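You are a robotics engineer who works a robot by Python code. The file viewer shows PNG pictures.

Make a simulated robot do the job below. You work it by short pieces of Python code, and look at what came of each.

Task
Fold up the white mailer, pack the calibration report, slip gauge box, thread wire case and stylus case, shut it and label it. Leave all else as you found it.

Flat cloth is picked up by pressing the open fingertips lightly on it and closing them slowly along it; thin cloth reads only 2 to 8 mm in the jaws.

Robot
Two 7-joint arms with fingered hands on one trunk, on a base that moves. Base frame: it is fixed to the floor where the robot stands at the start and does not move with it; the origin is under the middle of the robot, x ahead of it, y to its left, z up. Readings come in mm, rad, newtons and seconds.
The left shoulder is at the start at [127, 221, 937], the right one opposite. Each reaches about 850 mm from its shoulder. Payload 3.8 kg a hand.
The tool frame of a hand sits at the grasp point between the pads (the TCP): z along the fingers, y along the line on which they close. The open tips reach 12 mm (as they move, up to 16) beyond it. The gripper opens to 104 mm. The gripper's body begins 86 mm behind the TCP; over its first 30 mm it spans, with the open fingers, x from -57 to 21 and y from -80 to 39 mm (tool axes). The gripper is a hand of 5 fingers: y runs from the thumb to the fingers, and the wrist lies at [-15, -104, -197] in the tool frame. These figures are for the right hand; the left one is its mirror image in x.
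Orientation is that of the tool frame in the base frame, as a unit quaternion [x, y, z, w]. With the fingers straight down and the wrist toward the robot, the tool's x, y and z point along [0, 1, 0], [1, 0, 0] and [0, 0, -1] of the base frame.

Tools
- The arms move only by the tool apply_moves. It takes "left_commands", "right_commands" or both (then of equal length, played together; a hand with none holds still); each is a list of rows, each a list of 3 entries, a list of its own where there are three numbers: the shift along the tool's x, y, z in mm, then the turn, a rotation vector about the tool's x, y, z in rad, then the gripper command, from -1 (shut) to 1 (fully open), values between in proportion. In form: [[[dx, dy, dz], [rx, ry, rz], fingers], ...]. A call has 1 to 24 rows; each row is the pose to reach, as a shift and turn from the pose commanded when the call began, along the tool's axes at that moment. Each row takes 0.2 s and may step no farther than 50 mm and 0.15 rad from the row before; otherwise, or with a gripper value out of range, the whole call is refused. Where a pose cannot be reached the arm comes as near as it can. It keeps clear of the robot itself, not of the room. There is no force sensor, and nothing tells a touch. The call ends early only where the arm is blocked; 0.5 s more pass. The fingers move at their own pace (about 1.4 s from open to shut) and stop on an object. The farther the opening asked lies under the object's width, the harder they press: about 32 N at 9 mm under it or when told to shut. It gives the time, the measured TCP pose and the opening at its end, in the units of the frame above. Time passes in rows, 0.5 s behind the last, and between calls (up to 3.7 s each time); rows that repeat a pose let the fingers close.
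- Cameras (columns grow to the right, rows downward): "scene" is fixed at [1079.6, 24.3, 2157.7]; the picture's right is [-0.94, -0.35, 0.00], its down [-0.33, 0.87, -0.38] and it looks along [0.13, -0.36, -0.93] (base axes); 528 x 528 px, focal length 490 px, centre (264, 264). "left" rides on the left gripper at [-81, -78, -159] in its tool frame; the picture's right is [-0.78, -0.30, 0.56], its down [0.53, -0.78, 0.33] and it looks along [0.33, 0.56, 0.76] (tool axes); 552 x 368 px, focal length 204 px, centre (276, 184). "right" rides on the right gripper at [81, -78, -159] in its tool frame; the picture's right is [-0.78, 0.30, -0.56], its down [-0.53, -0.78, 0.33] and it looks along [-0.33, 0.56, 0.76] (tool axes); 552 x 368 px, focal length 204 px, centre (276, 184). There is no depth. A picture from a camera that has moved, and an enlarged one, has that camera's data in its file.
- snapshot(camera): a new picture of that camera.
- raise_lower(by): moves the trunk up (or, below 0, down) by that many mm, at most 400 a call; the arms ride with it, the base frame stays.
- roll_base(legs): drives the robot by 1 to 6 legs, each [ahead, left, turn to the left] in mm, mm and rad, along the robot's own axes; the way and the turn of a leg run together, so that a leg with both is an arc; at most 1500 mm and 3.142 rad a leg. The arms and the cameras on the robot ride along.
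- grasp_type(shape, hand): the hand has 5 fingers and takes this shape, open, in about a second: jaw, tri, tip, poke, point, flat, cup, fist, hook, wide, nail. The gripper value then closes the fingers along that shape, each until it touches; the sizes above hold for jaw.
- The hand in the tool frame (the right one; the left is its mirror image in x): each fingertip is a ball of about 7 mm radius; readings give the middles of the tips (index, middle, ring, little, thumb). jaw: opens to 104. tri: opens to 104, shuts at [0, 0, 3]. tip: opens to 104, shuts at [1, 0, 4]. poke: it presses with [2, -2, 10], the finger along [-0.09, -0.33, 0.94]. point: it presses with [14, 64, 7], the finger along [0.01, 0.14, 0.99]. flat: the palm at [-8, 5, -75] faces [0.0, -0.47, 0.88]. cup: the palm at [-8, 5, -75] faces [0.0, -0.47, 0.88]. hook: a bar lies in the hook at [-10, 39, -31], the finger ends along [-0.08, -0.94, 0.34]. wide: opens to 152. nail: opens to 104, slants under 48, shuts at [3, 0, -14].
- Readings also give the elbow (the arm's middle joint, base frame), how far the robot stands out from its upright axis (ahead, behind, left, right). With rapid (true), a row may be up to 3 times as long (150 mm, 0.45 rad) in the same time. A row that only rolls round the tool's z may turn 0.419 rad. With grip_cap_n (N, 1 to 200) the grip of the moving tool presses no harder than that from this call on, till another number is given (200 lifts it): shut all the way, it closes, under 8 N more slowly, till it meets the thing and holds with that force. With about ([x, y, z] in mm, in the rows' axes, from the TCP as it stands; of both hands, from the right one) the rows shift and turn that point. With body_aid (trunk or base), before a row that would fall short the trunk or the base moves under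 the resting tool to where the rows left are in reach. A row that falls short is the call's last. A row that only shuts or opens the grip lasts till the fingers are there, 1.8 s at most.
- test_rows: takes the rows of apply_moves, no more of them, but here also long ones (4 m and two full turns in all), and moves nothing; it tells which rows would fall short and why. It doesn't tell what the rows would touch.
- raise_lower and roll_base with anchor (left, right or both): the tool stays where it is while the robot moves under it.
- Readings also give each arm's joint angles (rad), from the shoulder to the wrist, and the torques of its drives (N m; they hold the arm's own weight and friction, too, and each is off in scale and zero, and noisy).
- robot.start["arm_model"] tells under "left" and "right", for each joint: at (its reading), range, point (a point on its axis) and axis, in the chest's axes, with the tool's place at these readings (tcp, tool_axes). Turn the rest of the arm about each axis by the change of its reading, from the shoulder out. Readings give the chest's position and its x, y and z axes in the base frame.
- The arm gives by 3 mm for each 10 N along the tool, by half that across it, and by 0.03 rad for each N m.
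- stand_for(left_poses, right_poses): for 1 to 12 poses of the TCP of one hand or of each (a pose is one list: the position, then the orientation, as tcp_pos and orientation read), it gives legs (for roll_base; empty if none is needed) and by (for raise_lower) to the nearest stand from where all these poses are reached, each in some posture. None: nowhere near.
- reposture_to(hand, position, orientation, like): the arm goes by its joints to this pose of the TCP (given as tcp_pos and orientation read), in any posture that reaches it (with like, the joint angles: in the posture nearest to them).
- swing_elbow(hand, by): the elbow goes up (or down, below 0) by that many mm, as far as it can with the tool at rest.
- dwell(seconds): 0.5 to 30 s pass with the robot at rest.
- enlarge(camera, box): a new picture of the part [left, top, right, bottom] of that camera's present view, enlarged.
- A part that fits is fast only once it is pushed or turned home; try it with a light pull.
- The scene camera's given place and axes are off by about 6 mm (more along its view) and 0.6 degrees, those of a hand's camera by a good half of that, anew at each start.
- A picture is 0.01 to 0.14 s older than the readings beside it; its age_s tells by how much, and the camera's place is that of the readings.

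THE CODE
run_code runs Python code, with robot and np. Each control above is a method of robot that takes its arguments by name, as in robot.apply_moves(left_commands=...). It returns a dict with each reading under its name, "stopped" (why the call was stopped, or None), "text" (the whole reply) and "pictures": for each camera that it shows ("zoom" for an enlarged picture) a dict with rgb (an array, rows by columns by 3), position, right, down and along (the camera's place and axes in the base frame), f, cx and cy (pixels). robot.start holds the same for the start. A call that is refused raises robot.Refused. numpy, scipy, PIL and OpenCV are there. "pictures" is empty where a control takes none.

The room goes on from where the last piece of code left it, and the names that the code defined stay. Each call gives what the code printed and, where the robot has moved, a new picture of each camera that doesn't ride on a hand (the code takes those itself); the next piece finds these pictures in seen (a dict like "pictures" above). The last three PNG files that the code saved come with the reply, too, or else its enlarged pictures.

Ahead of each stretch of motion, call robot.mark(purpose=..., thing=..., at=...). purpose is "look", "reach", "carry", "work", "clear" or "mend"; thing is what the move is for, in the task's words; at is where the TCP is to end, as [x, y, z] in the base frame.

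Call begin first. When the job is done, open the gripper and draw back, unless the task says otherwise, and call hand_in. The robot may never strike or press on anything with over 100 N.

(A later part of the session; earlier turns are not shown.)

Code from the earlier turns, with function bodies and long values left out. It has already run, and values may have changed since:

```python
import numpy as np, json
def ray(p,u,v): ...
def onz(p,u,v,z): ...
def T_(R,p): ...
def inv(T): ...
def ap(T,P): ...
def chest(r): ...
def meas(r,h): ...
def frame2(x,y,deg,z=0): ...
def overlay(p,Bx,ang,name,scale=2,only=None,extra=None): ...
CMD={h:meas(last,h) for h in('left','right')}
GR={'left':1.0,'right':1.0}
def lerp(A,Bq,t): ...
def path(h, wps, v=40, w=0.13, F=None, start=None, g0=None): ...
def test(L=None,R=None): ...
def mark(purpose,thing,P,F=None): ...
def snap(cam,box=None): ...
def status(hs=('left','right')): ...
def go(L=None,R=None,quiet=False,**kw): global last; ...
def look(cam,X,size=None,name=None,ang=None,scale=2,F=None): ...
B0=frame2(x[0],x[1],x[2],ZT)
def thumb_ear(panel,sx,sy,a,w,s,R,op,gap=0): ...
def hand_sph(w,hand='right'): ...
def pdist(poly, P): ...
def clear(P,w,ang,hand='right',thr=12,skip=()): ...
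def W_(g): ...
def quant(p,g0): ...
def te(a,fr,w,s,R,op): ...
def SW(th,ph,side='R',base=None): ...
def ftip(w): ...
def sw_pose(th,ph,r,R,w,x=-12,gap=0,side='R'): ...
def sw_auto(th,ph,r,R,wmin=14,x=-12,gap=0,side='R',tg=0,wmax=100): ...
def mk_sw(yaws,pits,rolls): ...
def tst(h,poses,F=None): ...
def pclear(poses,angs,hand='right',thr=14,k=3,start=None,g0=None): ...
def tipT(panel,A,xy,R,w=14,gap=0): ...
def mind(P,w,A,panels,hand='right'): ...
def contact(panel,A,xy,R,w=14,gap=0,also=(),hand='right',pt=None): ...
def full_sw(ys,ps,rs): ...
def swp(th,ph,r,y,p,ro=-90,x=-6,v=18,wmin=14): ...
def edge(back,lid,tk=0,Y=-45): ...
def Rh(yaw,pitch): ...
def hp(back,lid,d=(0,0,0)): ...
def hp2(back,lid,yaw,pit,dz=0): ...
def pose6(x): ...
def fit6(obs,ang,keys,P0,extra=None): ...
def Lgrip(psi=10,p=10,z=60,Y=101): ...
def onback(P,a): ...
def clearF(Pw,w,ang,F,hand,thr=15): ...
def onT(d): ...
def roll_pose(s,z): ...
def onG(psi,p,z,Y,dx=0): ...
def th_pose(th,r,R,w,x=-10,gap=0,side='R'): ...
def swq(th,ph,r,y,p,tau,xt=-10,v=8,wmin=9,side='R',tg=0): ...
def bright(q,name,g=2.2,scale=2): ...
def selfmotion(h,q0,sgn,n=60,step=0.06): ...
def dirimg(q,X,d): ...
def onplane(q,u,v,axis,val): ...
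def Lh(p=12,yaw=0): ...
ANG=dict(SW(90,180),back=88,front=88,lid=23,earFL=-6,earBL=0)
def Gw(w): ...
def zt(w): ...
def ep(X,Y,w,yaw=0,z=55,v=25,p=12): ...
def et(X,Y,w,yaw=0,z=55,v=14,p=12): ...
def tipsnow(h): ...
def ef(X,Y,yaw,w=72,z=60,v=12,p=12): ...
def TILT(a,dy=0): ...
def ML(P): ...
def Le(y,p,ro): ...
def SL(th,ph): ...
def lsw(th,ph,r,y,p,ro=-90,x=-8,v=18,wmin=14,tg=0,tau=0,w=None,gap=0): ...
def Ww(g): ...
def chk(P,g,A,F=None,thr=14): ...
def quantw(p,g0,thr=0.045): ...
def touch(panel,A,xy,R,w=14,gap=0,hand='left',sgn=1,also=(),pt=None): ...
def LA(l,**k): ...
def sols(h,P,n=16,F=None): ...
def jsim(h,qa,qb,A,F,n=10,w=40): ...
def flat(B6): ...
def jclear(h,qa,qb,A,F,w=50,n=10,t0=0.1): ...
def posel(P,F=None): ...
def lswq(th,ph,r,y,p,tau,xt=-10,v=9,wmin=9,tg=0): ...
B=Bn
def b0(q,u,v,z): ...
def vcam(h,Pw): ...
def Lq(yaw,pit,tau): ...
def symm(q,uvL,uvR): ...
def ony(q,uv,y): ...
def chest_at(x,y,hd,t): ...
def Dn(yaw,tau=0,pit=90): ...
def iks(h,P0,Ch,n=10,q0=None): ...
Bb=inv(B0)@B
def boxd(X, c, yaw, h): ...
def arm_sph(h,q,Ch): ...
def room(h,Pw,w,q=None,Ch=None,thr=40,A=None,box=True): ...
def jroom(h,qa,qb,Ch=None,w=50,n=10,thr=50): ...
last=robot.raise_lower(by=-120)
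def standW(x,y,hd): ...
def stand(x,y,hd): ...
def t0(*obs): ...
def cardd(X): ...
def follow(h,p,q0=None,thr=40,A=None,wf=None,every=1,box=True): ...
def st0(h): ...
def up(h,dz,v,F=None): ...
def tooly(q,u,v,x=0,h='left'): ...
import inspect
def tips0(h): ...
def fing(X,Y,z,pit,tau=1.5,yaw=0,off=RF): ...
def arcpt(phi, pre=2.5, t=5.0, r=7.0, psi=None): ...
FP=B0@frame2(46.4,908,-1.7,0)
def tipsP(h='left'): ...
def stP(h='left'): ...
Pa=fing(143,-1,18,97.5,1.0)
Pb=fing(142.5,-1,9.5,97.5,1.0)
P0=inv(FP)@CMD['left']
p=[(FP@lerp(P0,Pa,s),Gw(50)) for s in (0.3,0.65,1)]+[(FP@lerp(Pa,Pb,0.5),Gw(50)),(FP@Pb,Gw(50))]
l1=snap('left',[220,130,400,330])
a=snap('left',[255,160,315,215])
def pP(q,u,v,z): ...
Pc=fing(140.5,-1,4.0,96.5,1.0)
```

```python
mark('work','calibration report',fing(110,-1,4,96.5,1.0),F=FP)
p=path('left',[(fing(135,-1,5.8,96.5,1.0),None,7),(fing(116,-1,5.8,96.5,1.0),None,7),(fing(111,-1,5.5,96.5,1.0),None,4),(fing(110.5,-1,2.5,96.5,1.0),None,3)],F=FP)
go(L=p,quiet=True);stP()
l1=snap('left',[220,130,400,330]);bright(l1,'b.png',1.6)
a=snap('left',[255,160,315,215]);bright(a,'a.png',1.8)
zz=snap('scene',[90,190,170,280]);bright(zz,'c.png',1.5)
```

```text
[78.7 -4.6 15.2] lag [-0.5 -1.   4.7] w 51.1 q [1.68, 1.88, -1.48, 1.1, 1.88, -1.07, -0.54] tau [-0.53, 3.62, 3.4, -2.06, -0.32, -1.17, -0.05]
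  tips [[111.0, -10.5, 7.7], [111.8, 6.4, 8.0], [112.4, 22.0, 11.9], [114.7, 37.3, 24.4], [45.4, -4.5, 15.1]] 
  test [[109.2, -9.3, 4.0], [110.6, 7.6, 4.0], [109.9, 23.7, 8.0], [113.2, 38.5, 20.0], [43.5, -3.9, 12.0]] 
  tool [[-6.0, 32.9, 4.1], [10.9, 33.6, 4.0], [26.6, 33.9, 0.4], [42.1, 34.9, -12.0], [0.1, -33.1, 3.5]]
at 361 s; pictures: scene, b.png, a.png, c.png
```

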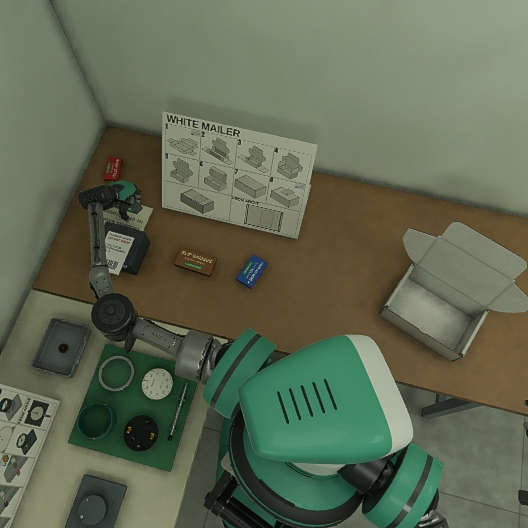

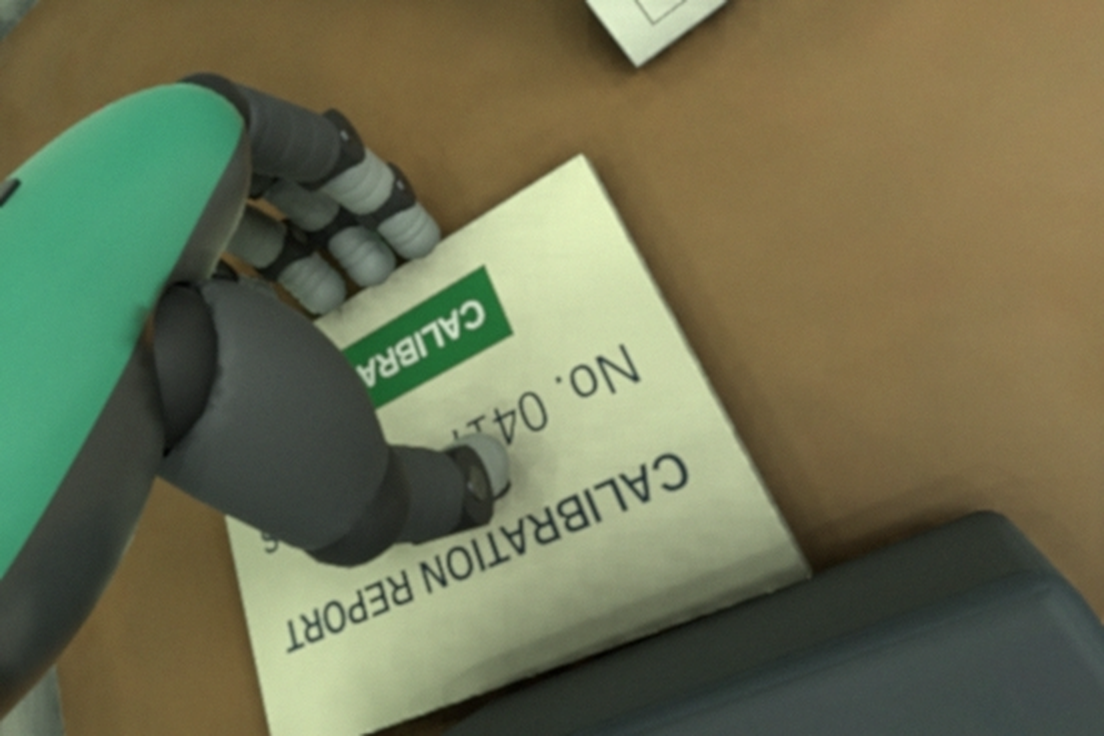

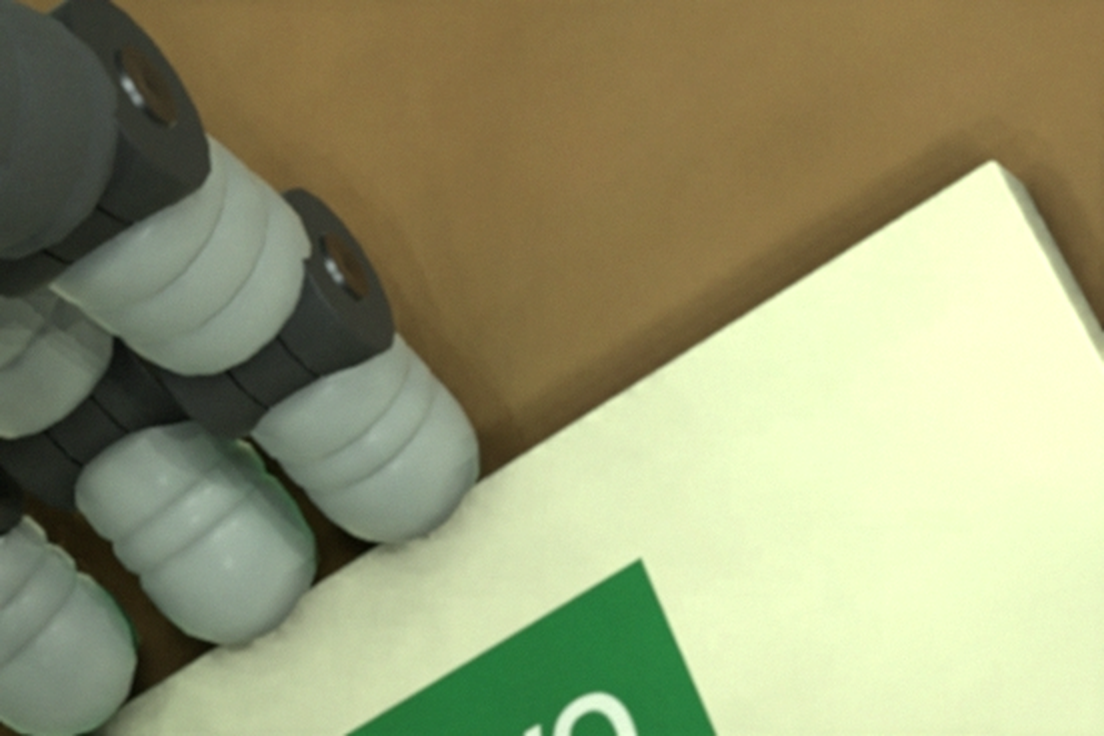

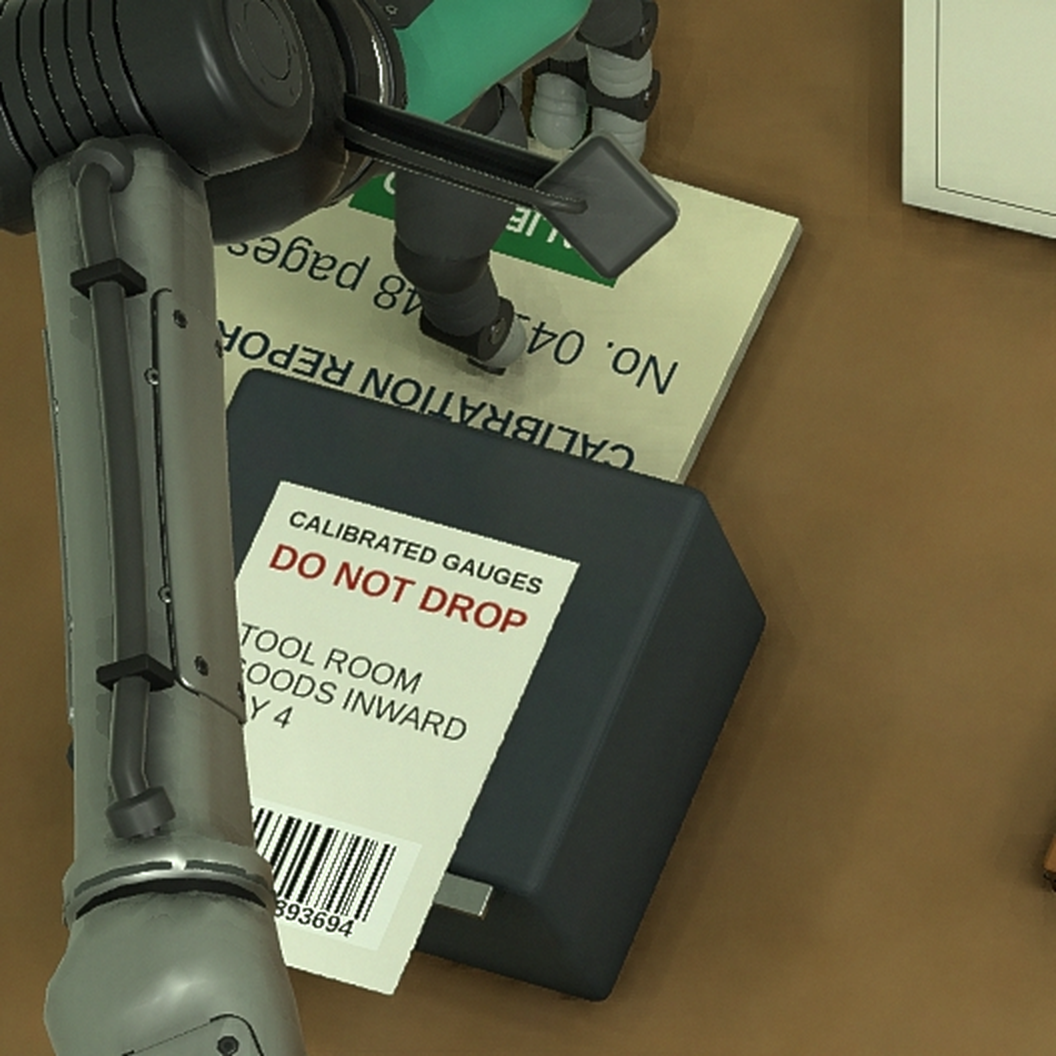

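```python
print([pP(l1,u,v,5.5).round(1).tolist() for u,v in[(582,154),(811,577),(316,319),(365,734),(600,654)]])
print([pP(l1,u,v,4).round(1).tolist() for u,v in[(830,568),(965,517),(995,513)]])
print([pP(a,u,v,5.5).round(1).tolist() for u,v in[(993,159),(500,470),(160,686)]])
print(ap(inv(FP),l1['position']))
```

```text
[[103.8, -63.5, 5.5], [-0.6, -59.9, 5.5], [107.8, 31.2, 5.5], [3.4, 56.6, 5.5], [0.6, -11.6, 5.5]]
[[-0.5, -63.7, 4.0], [-0.9, -89.7, 4.0], [-2.1, -94.3, 4.0]]
[[103.9, -63.3, 5.5], [105.4, -18.6, 5.5], [106.5, 16.8, 5.5]]
[ 16.77 -92.01 183.39]
at 361 s; pictures: none, as the robot has not moved
```

```python
def ballc(phi,psi,pre,t=5.7,r=6.5,th0=19):
    f=np.radians(phi);e=np.array([np.cos(f),np.sin(f)]);n=np.array([-np.sin(f),np.cos(f)])
    O=np.array([t*np.sin(f),0.]);rel=np.radians(psi);th0=np.radians(th0)
    if rel<th0: a=th0-rel;c=O+105*e+t*n+r*(np.cos(a)*e+np.sin(a)*n)
    elif rel<th0+t/r: c=O+(105+r)*e+(t-(rel-th0)*r)*n
    else: a=rel-th0-t/r;c=O+105*e+r*(np.cos(a)*e-np.sin(a)*n)
    return c-pre*e
LAG=np.array([-2.0,1.3])
p=[(FP@fing(108.7,-1,3.5,96.5,1.0),GR['left'])]
for phi in [2,7,14,22,31,40,49,58,66,73,79,84,86]:
    pit=96.5+9.5*min(phi/20,1);pre=4.2
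    c=ballc(phi,phi+pit-96.5,pre)-LAG;p.append((FP@fing(c[0],-1,c[1],pit,1.0),GR['left']));print(phi,c.round(1))
follow('left',p,every=3)
mark('work','calibration report',p[-1][0],F=np.eye(4))
go(L=p,quiet=True);stP()
l1=snap('left');bright(l1,'b.png',1.6)
zz=snap('scene',[70,165,170,275]);bright(zz,'c.png',1.5)
```

```text
2 [108.9   9.9]
7 [108.3  18.4]
14 [106.2  30. ]
22 [102.   42.9]
31 [95.2 56.8]
40 [86.4 69.4]
49 [75.8 80.5]
58 [63.5 89.8]
66 [51.5 96.4]
73 [ 40.2 100.7]
79 [ 30.1 103.3]
84 [ 21.5 104.6]
86 [ 18.  104.9]
[124. 902.  12.] [1.67, 1.87, -1.49, 1.08, 1.88, -1.07, -0.55]  elbz 225 ['printer:th2 31']
[122. 902.  42.] [1.64, 1.78, -1.31, 0.97, 1.74, -1.29, -0.52]  elbz 228 ['printer:th0 35']
[103. 903.  82.] [1.65, 1.78, -1.17, 0.97, 1.62, -1.46, -0.5]  elbz 232 ['printer:th0 19']
[ 68. 904. 110.] [1.67, 1.88, -1.13, 1.08, 1.62, -1.53, -0.48]  elbz 236 ['printer:th0 31']
[ 38. 905. 118.] [1.69, 1.98, -1.14, 1.17, 1.65, -1.55, -0.48]  elbz 238 ['printer:idx0 29']
[ 35. 905. 118.] [1.7, 1.99, -1.15, 1.18, 1.65, -1.55, -0.48]  elbz 238 ['printer:idx0 27']
[-14.5  -3.5 119.6] lag [-3.   0.2  1.6] w 49.9 q [1.67, 2.01, -1.12, 1.2, 1.67, -1.55, -0.47] tau [-0.87, 2.04, 7.82, -1.22, 0.24, 0.07, 0.01]
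  tips [[15.1, -8.9, 106.7], [15.2, 8.1, 107.3], [18.0, 23.3, 110.5], [22.4, 38.5, 122.5], [-47.3, -3.6, 125.4]] 
  test [[15.9, -9.7, 106.0], [16.3, 7.3, 107.0], [17.6, 23.3, 110.0], [22.8, 37.9, 122.0], [-46.9, -4.6, 125.0]] 
  tool [[-5.7, 32.0, 4.1], [11.3, 32.0, 3.9], [26.6, 33.9, 0.4], [42.1, 34.9, -12.0], [0.1, -33.1, 3.5]]
at 364 s; pictures: scene, b.png, c.png
```

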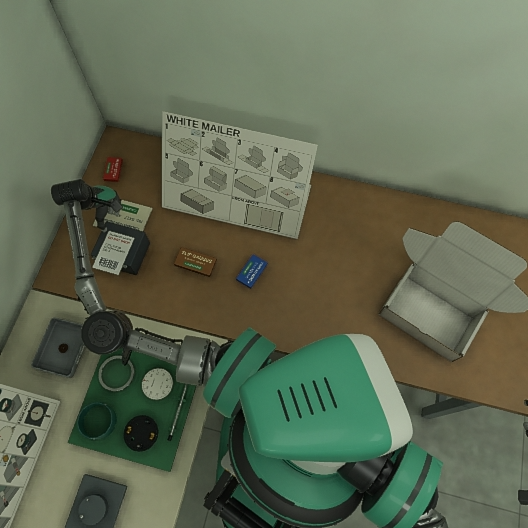

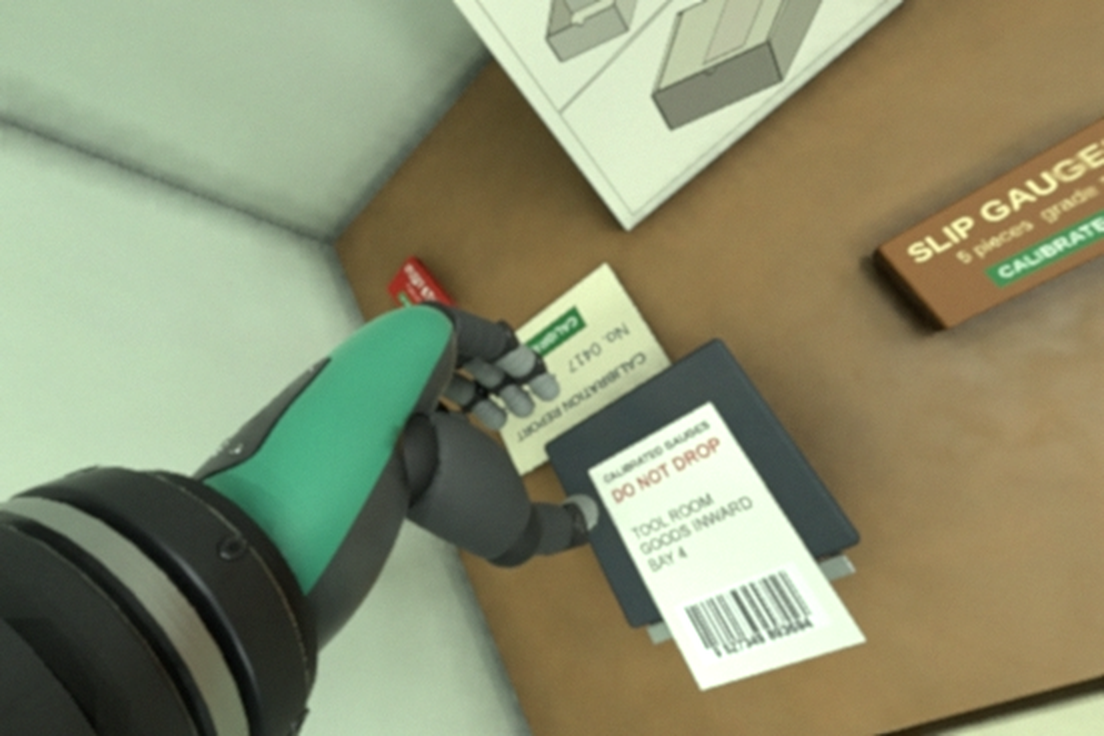

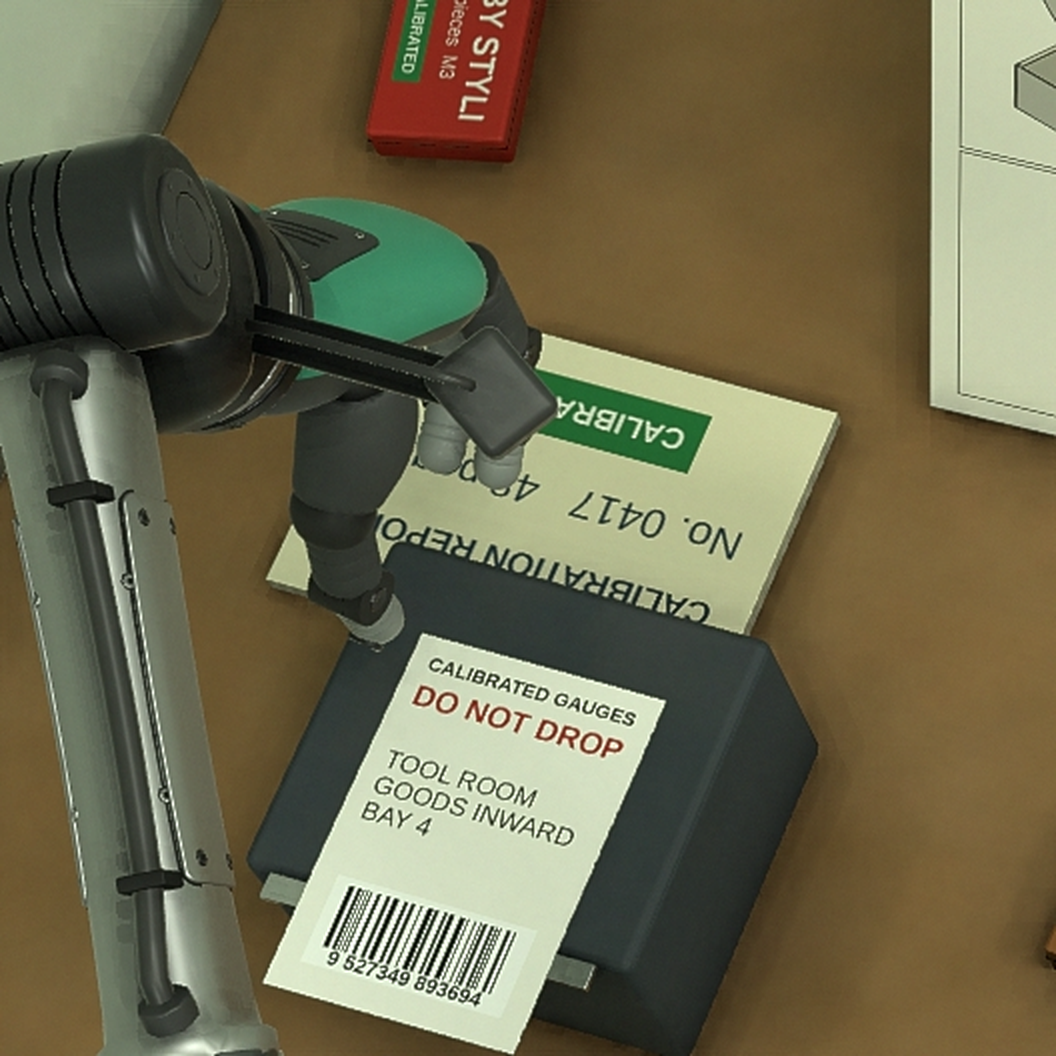

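```python
print([pP(l1,u,v,5.5).round(1).tolist() for u,v in[(606,264),(523,475)]])
a=look('left',[13,665,10],size=170,F=B0);bright(a,'a.png',1.3)
b=look('scene',[20,590,10],size=110,F=B0);bright(b,'b.png',1.5)
Ch=chest(last);print(ap(inv(B0),Ch[:3,3]))
Pk=T_(Dn(-3.6),[13.5,665.5,14]);Pl=Bb@T_(Dn(-90),[-5,-44,16])
def Up(P,dz): 
    Q=P.copy();Q[2,3]+=dz;return Q
p=path('left',[(Up(Pk,70),Gw(75)),(Pk,None),(Up(Pk,100),Gw(50)),(Up(Pl,110),None),(Pl,None)],F=B0,v=45)
qe=follow('left',p,every=2)
```

```text
[[103.7, -59.7, 5.5], [-1.3, 85.8, 5.5]]
[-391.24  261.87  219.3 ]
[ 31. 861. 112.] [1.73, 2.12, -1.2, 1.45, 1.71, -1.47, -0.35]  elbz 232 ['printer:idx0 23']
[ 23. 774.  99.] [1.81, 2.31, -1.28, 1.88, 1.72, -1.32, -0.12]  elbz 219 ['printer:ring0 22']
[ 15. 687.  87.] [1.86, 2.43, -1.33, 2.23, 1.66, -1.18, 0.09]  elbz 208 []
[ 14. 665.  18.] [1.86, 2.5, -1.57, 2.34, 1.48, -0.97, 0.14]  elbz 201 []
[ 14. 665.  98.] [1.87, 2.45, -1.29, 2.29, 1.66, -1.18, 0.15]  elbz 208 []
[ 13. 593. 115.] [1.88, 2.35, -1.21, 2.4, 1.74, -1.23, 0.17]  elbz 209 []
[ 11. 505. 117.] [1.87, 2.18, -1.18, 2.49, 1.77, -1.22, 0.22]  elbz 214 []
[ 10. 417. 118.] [1.83, 1.89, -1.13, 2.51, 1.75, -1.21, 0.31] ERR0.006 elbz 221 []
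[  9. 329. 120.] [1.79, 1.53, -1.12, 2.46, 1.68, -1.23, 0.38]  elbz 221 []
[  8. 241. 121.] [1.79, 1.16, -1.16, 2.31, 1.61, -1.25, 0.35]  elbz 217 []
[  7. 153. 123.] [1.8, 0.83, -1.21, 2.08, 1.6, -1.25, 0.21]  elbz 215 ['front:idx0 30', 'sideL:idx0 25', 'inL:idx0 25']
[  6.  64. 124.] [1.81, 0.51, -1.24, 1.78, 1.65, -1.25, -0.02]  elbz 216 ['front:th0 36', 'sideL:th0 32', 'inL:th0 28']
[  5. -24. 126.] [1.83, 0.17, -1.25, 1.36, 1.73, -1.28, -0.35]  elbz 222 []
[  4. -46.  60.] [1.73, 0.11, -1.31, 1.28, 1.69, -1.2, -0.47]  elbz 191 ['back:lit0 26', 'lid:lit0 26', 'wingR:lit1 33', 'sideR:idx1 20', 'inR:idx1 12']
[  4. -46.  16.] [1.66, 0.13, -1.35, 1.3, 1.65, -1.14, -0.49]  elbz 170 ['base:th0 1', 'back:lit3 24', 'lid:lit3 24', 'wingR:lit2 32', 'sideR:idx2 17', 'inR:idx2 8']
at 364 s; pictures: a.png, b.png
```

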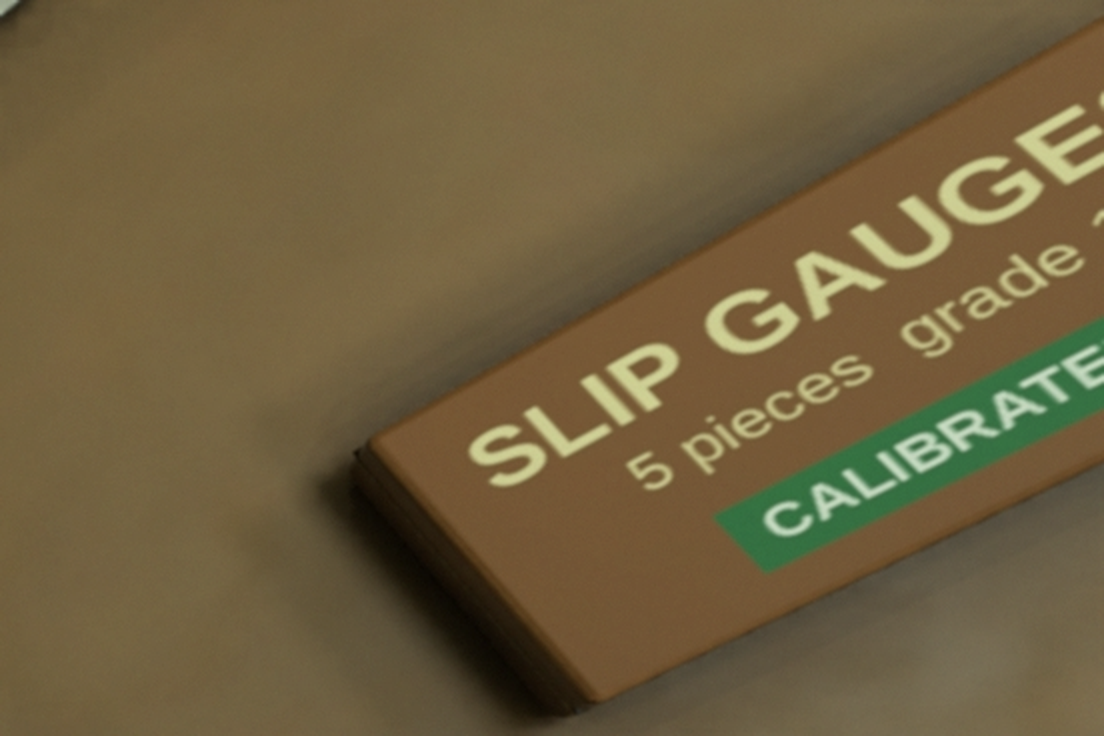

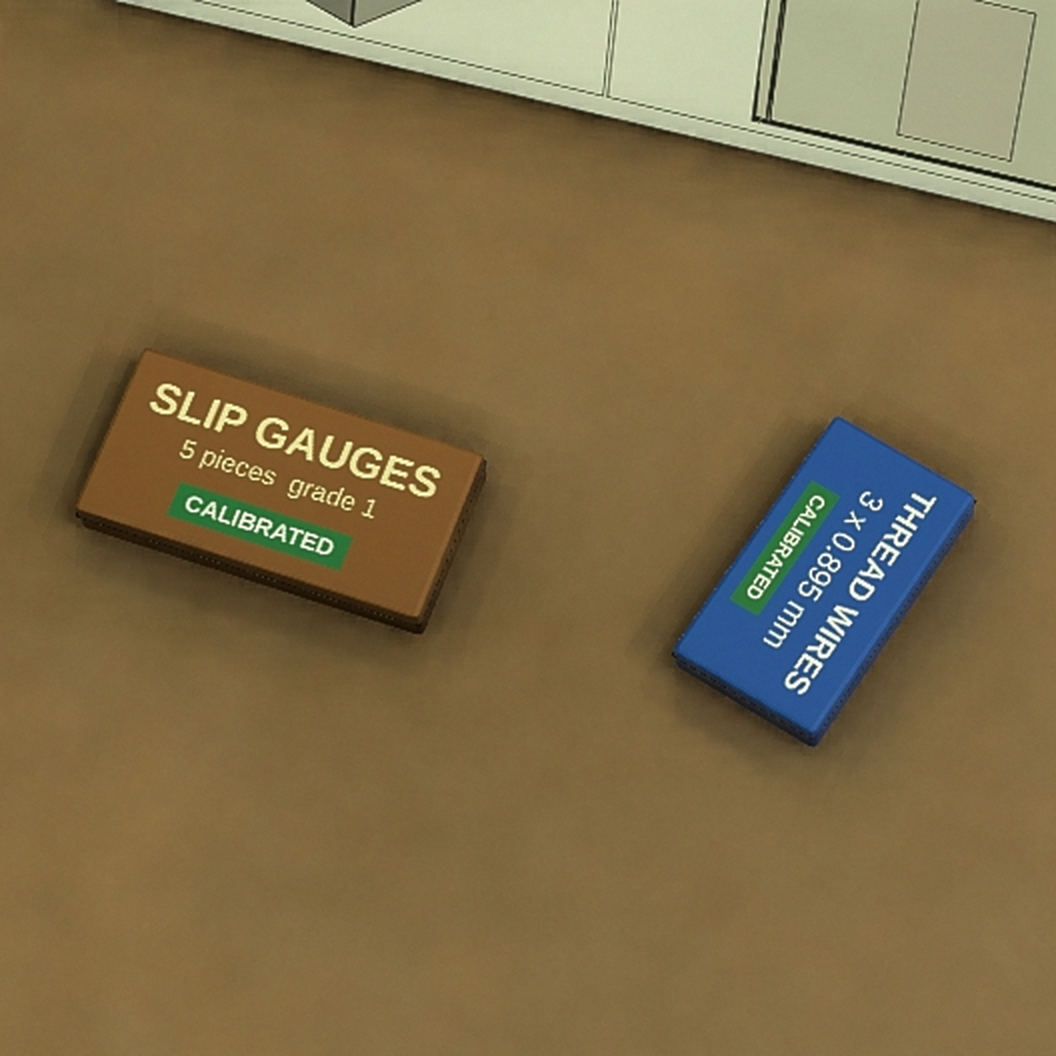

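```python
print([b0(a,u,v,17).round(1).tolist() for u,v in[(368,438),(596,706),(1100,17),(1100,462)]])
print([b0(b,u,v,17).round(1).tolist() for u,v in[(146,348),(487,455),(420,620),(76,513)]])
print([b0(b,u,v,9).round(1).tolist() for u,v in[(837,415),(977,497),(816,738),(674,653)]])
Pk=T_(Dn(-3.6),[15,664,13.5])
p=path('left',[(T_(Dn(-3,0,96),[22,765,108]),Gw(76)),(Up(Pk,62),None),(Up(Pk,24),None,25)],F=B0,v=42)
p=quantw(p,GR['left'])
follow('left',p,every=2)
mark('reach','slip gauge box',Pk,F=B0)
go(L=p,quiet=True,grip_cap_n=24);st0('left')
l1=snap('left',[200,110,420,330]);bright(l1,'b.png',1.6)
```

```text
[[44.3, 718.3, 17.0], [-10.8, 722.3, 17.0], [37.6, 619.5, 17.0], [-14.8, 659.2, 17.0]]
[[47.0, 718.0, 17.0], [39.3, 608.3, 17.0], [-16.4, 612.3, 17.0], [-9.6, 721.3, 17.0]]
[[81.8, 511.2, 9.0], [66.5, 463.6, 9.0], [-19.9, 490.4, 9.0], [-4.7, 538.1, 9.0]]
[ 31. 866. 115.] [1.72, 2.11, -1.19, 1.42, 1.71, -1.48, -0.36]  elbz 232 ['printer:idx0 26']
[ 24. 789. 110.] [1.81, 2.28, -1.25, 1.8, 1.73, -1.36, -0.17]  elbz 221 ['printer:mid0 29']
[ 18. 714.  92.] [1.85, 2.4, -1.32, 2.12, 1.69, -1.22, 0.02]  elbz 210 []
[ 15. 664.  61.] [1.87, 2.47, -1.42, 2.32, 1.57, -1.09, 0.15]  elbz 204 []
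[ 15. 664.  38.] [1.86, 2.48, -1.5, 2.33, 1.52, -1.02, 0.15]  elbz 203 []
left [ 14.9 665.6  37.5] lag [-0.1  1.6  0. ] w 75.0 q [1.89, 2.487, -1.52, 2.335, 1.504, -1.04, 0.148] elb [-414.  716.  196.]
  tips [[59.4, 656.9, 33.5], [60.3, 673.6, 33.6], [61.6, 689.7, 37.9], [59.7, 704.4, 50.5], [-30.8, 668.4, 34.7]] 
  tool [[-6.1, 45.0, 4.0], [10.7, 44.9, 3.9], [26.8, 45.2, -0.5], [41.4, 42.5, -13.1], [0.1, -45.7, 2.8]]
at 366 s; pictures: scene, b.png
```

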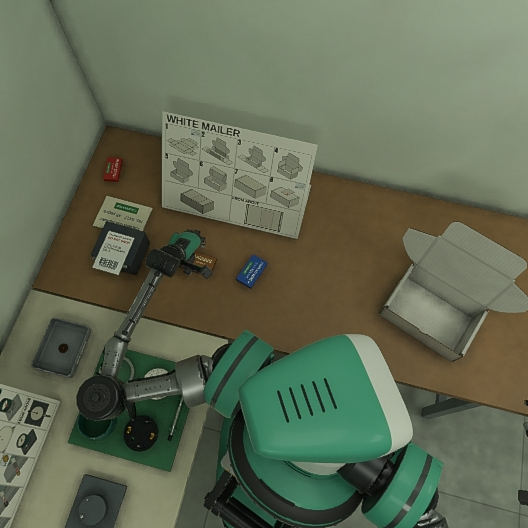

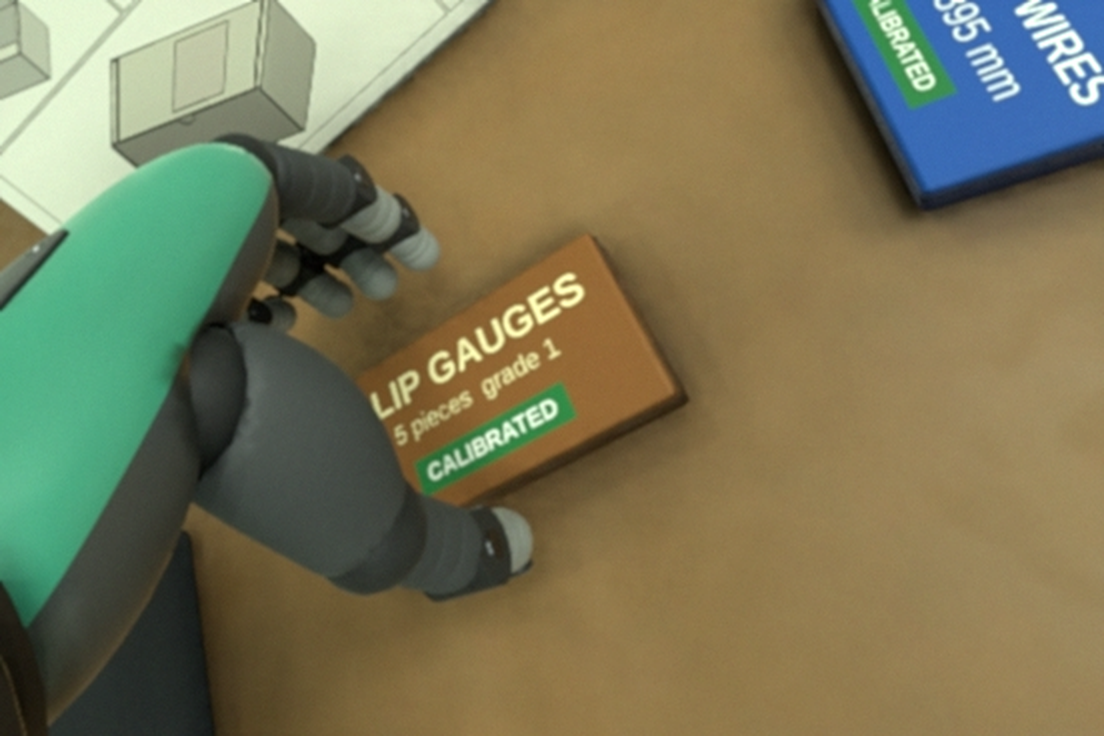

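```python
print([b0(l1,u,v,17).round(1).tolist() for u,v in[(590,235),(683,392),(360,376),(462,503)]])
print([b0(l1,u,v,9).round(1).tolist() for u,v in[(922,196),(820,0),(1103,138)]])
Pk=T_(Dn(-3.6),[13.2,663.5,14.0])
go(L=path('left',[(Pk,None,13)],F=B0)+[(B0@Pk,Gw(40))]*1+[(B0@Pk,Gw(40))]*2,quiet=True,grip_cap_n=24);st0('left')
l1=snap('left',[200,110,420,330]);bright(l1,'b.png',1.6)
```

```text
[[34.7, 608.7, 17.0], [-19.2, 611.0, 17.0], [42.7, 701.9, 17.0], [-13.4, 682.8, 17.0]]
[[-6.7, 536.7, 9.0], [58.1, 516.6, 9.0], [-17.5, 503.1, 9.0]]
left [ 12.4 664.1  14.8] lag [-0.8  0.6  0.8] w 46.5 q [1.876, 2.506, -1.597, 2.349, 1.452, -0.972, 0.152] elb [-419.  717.  197.]
  tips [[44.8, 656.3, 10.9], [46.2, 673.6, 10.8], [46.9, 689.9, 14.7], [43.3, 703.7, 26.5], [-19.9, 665.3, 12.2]] 
  tool [[-5.8, 32.8, 3.8], [11.5, 33.2, 3.9], [27.8, 32.9, 0.0], [41.4, 28.5, -11.8], [-0.7, -32.3, 2.7]]
at 368 s; pictures: scene, b.png
```

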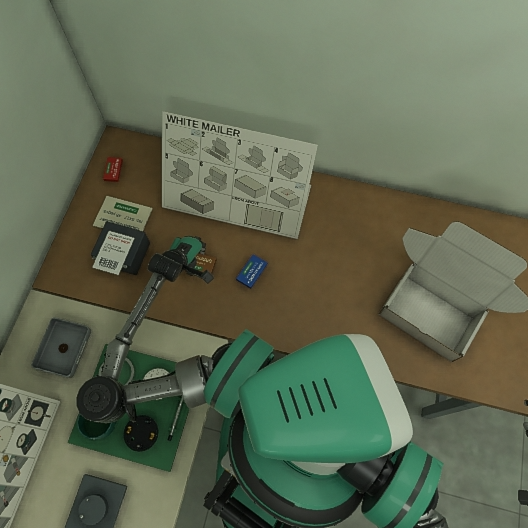

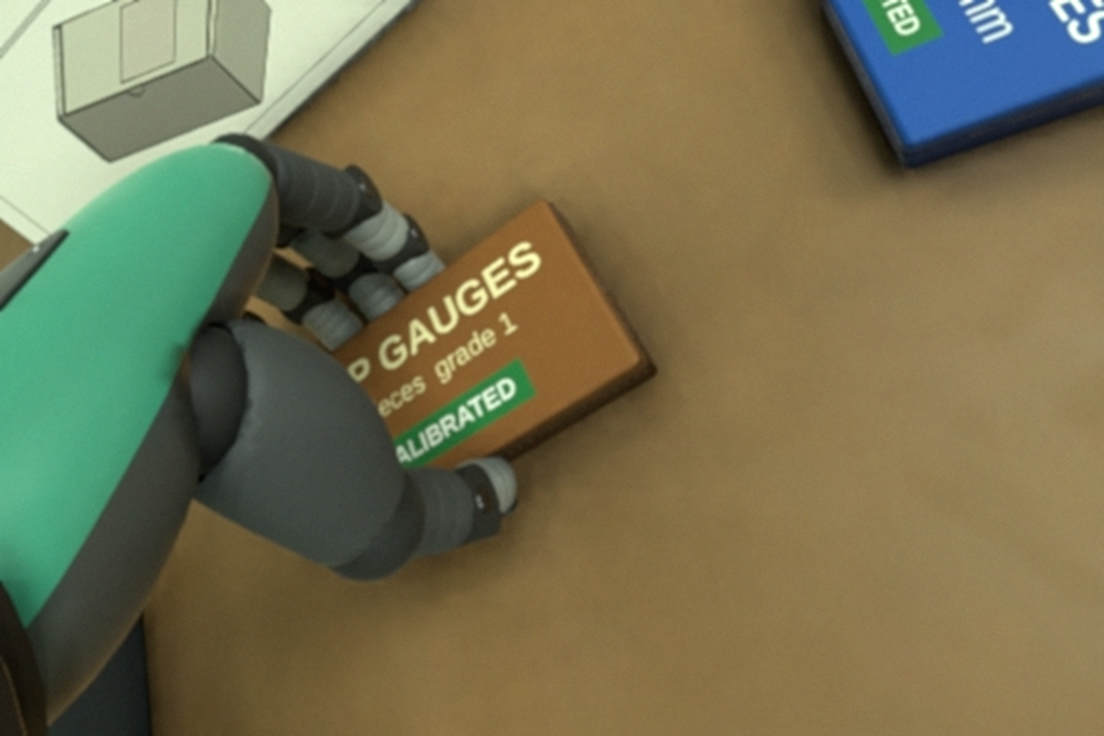

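```python
def toolpt(q,u,v,zt,h='left'):
    Ti=inv(meas(last,h));o,d=ray(q,u/2,v/2);o=ap(Ti,o);d=Ti[:3,:3]@d;return o+d*(zt-o[2])/d[2]
print([toolpt(l1,u,v,-2.5).round(1).tolist() for u,v in[(545,200),(647,358),(335,350),(430,466)]])
Pl=Bb@T_(Dn(-90),[-4,-42,17])
p=path('left',[(Up(Pk,22),None,11),(T_(Dn(-8),[22,645,85]),None,30),(T_(Dn(-38),[45,500,125]),None),(T_(Dn(-82),[40,240,132]),None),(Up(Pl,112),None)],F=B0,v=46,w=0.14)
print(len(p));follow('left',p,every=2)
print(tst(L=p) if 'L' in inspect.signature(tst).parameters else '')
```

```text
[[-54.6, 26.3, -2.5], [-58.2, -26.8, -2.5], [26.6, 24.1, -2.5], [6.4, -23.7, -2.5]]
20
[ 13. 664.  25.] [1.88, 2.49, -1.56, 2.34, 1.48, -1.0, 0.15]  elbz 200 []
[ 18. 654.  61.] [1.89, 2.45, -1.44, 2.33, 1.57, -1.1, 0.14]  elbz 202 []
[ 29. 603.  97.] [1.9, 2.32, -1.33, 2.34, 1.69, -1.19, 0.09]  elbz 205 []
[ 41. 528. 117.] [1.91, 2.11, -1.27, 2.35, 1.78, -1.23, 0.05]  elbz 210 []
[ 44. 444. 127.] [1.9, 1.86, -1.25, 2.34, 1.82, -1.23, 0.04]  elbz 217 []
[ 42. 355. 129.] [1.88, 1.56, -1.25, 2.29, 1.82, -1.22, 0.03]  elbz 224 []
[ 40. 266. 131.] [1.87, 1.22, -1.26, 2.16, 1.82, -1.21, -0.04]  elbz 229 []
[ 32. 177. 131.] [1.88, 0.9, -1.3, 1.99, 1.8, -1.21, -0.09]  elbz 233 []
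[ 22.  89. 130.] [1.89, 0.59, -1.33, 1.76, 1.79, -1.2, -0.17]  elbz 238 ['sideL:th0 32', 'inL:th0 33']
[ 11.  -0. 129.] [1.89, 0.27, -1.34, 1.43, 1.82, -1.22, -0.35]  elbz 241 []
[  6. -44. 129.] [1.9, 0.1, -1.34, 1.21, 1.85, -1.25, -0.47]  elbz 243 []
at 368 s; pictures: none, as the robot has not moved
```

```python
test(L=p+path('left',[(Pl,None)],F=B0,start=p[-1][0]))
mark('carry','slip gauge box',Pl,F=B0)
go(L=p,quiet=True);st0('left')
q=snap('left');overlay(q,B,ANG,'l.png',2)
s=look('scene',[0,0,40],size=180);overlay(s,B,ANG,'s.png',2)
```

```text
23 rows: every row is in reach
left fingertips at the last pose, as now bent (base frame): [[706.0, -462.0, 861.0], [701.0, -479.0, 861.0], [697.0, -495.0, 865.0], [698.0, -510.0, 877.0], [767.0, -483.0, 863.0]]
left [  3.8 -45.1 127.8] lag [-2.1 -0.7 -1.2] w 46.0 q [1.897, 0.103, -1.339, 1.229, 1.847, -1.243, -0.454] elb [ -6. 361. 246.]
  tips [[-12.2, -72.3, 123.8], [3.3, -80.2, 123.7], [18.2, -85.0, 128.1], [33.0, -86.1, 139.3], [15.2, -14.2, 125.3]] 
  tool [[-5.7, 31.1, 3.9], [11.5, 33.2, 3.9], [27.2, 32.6, -0.5], [41.4, 28.5, -11.8], [0.1, -32.9, 2.6]]
at 373 s; pictures: scene, l.png, s.png
```

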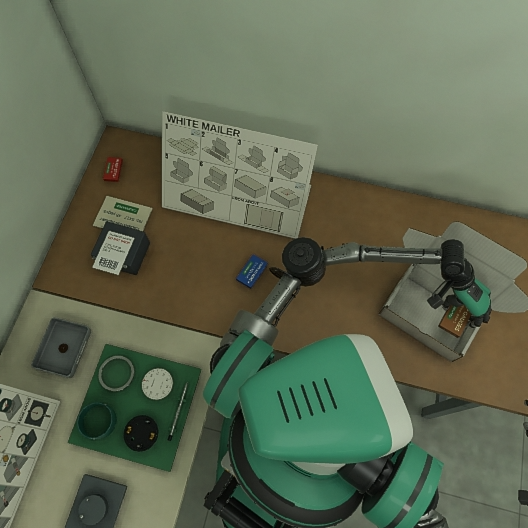

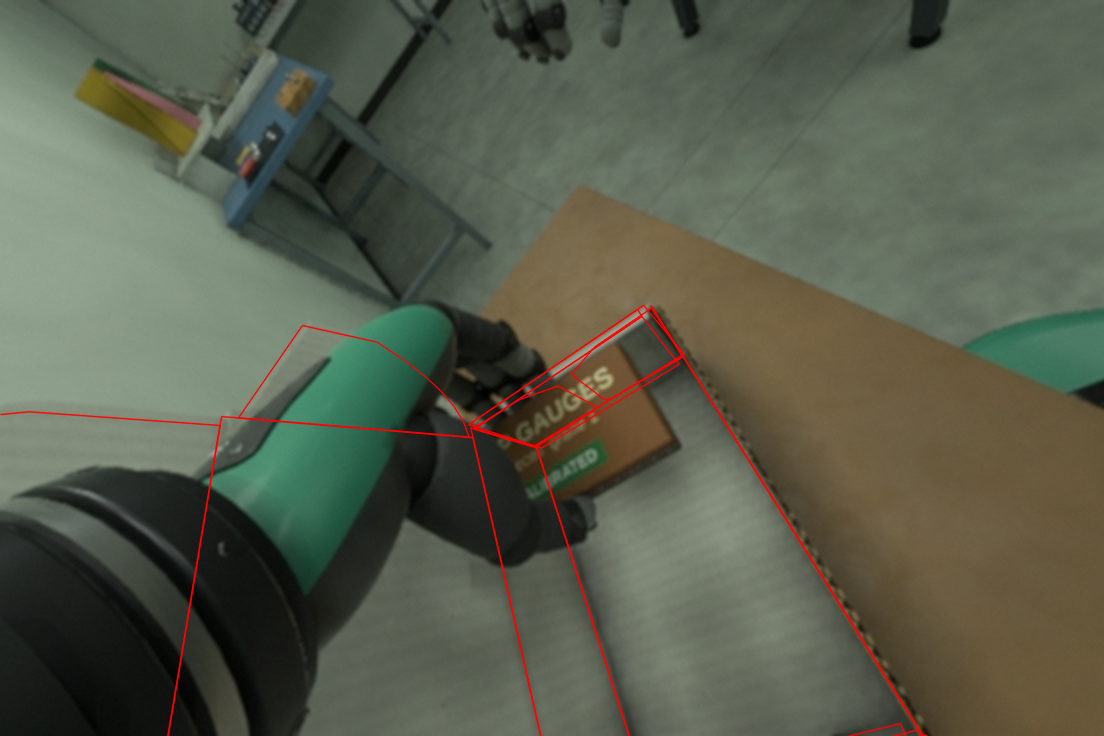

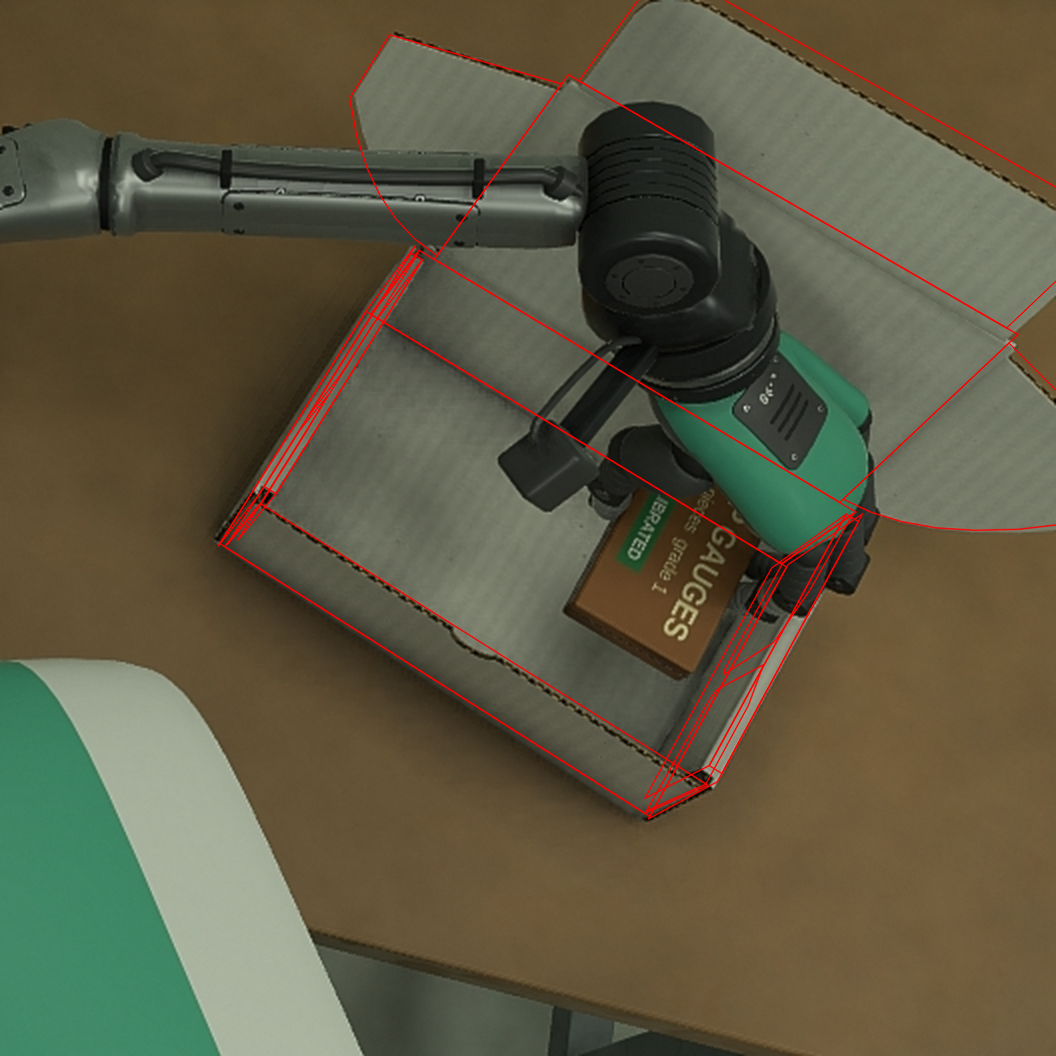

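```python
Pl=Bb@T_(Dn(-90),[6,-42,17.2])
p=path('left',[(Up(Pl,85),None,30),(Up(Pl,14),None,30),(Pl,None,7)],F=B0)
follow('left',p[-3:])
mark('carry','slip gauge box',Pl,F=B0)
go(L=p,quiet=True);status(['left'])
l1=snap('left',[200,110,420,330]);bright(l1,'b.png',2.0)
```

```text
[ 15. -48.  30.] [1.74, 0.12, -1.42, 1.24, 1.77, -1.11, -0.54]  elbz 196 ['base:th0 15', 'back:lit2 14', 'lid:lit2 14', 'tuck:wristj 36', 'wingR:lit2 23', 'sideR:mid2 22', 'inR:mid2 13']
[ 15. -48.  23.] [1.73, 0.12, -1.43, 1.24, 1.77, -1.1, -0.54]  elbz 193 ['base:th0 9', 'back:lit2 13', 'lid:lit2 13', 'tuck:wristj 36', 'wingR:lit2 24', 'sideR:mid2 22', 'inR:mid2 13']
[ 15. -48.  17.] [1.72, 0.12, -1.44, 1.24, 1.76, -1.09, -0.54]  elbz 190 ['base:th0 2', 'back:lit2 13', 'lid:lit2 13', 'tuck:wristj 36', 'wingR:lit2 26', 'sideR:mid2 22', 'inR:mid2 13']
left tcpB [  5.39 -41.57  16.2 ] lag [-0.61  0.43 -1.  ] rot [4.04 1.92 4.87] w 46.0 q [1.72, 0.12, -1.43, 1.24, 1.75, -1.09, -0.54] elb [-155.95  339.01  188.6 ]
   tipsB [[-0.2, -72.7, 12.2], [17.0, -74.7, 12.1], [32.7, -74.0, 16.5], [46.9, -69.9, 27.8], [5.3, -8.7, 13.7]] 
   tipsT [[-5.7, 31.1, 3.9], [11.5, 33.2, 3.9], [0.1, -32.9, 2.6]] tau [15.56, -1.14, 7.05, -0.61, 0.23, 0.16, 0.03]
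at 375 s; pictures: scene, b.png
```

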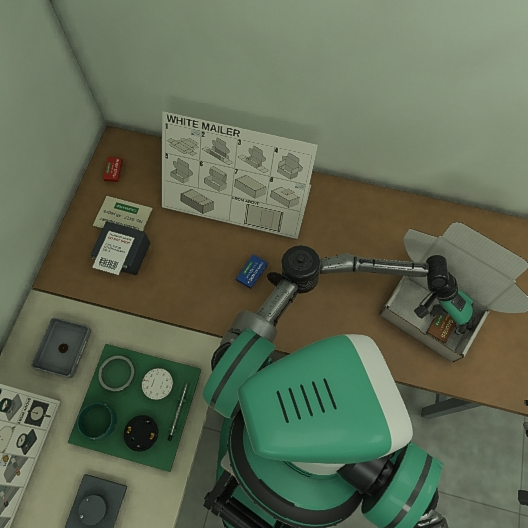

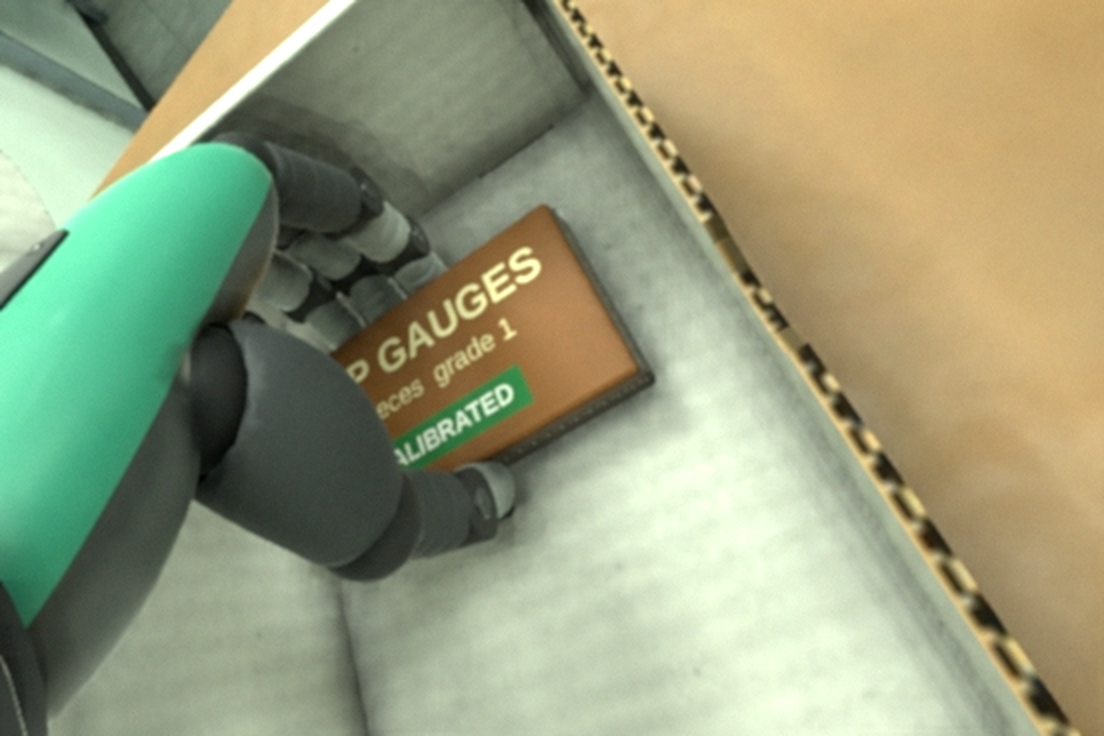

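```python
mark('clear','slip gauge box',Up(Pl,110),F=B0)
go(L=[(CMD['left'],Gw(64))],quiet=True)
Pk=T_(Dn(-107.8),[29.5,500,11.5])
p=path('left',[(Up(Pl,25),None,14),(Up(Pl,100),None,35),(T_(Dn(-110),[22,40,128]),None),(T_(Dn(-109),[36,200,120]),Gw(70)),(T_(Dn(-108),[33,440,70]),None),(Up(Pk,20),None,30)],F=B0,v=48)
p=quantw(p,GR['left'])
follow('left',p,every=2);test(L=p+path('left',[(Pk,None)],F=B0,start=p[-1][0],g0=p[-1][1]))
```

```text
[ 15. -48.  31.] [1.74, 0.12, -1.41, 1.24, 1.76, -1.11, -0.54]  elbz 195 ['base:th0 16', 'back:lit2 14', 'lid:lit2 14', 'tuck:wristj 37', 'wingR:lit2 19', 'sideR:idx2 15', 'inR:idx2 6']
[ 15. -48.  82.] [1.82, 0.1, -1.37, 1.21, 1.81, -1.19, -0.51]  elbz 219 ['back:lit0 19', 'lid:lit0 18', 'wingR:lit0 26', 'sideR:idx0 22', 'inR:idx0 13']
[ 19.  -2. 123.] [1.86, 0.25, -1.32, 1.37, 1.85, -1.26, -0.47]  elbz 234 []
[ 26.  91. 125.] [1.82, 0.55, -1.27, 1.66, 1.89, -1.29, -0.46]  elbz 224 ['sideL:th0 31', 'inL:th0 35']
[ 35. 184. 121.] [1.77, 0.85, -1.21, 1.86, 1.96, -1.33, -0.54]  elbz 213 ['front:idx0 39', 'sideL:idx0 33', 'inL:idx0 39']
[ 35. 276. 104.] [1.69, 1.15, -1.16, 2.0, 2.06, -1.36, -0.69]  elbz 206 []
[ 34. 368.  85.] [1.61, 1.46, -1.14, 2.07, 2.17, -1.38, -0.93]  elbz 212 []
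[ 32. 451.  63.] [1.55, 1.69, -1.18, 2.05, 2.25, -1.42, -1.19]  elbz 226 []
[ 30. 500.  32.] [1.51, 1.81, -1.26, 2.01, 2.27, -1.41, -1.38]  elbz 234 []
18 rows: every row is in reach
left fingertips at the last pose, as now bent (base frame): [[1243.0, -425.0, 857.0], [1233.0, -440.0, 857.0], [1235.0, -457.0, 861.0], [1231.0, -471.0, 873.0], [1319.0, -446.0, 859.0]]
at 376 s; pictures: scene
```

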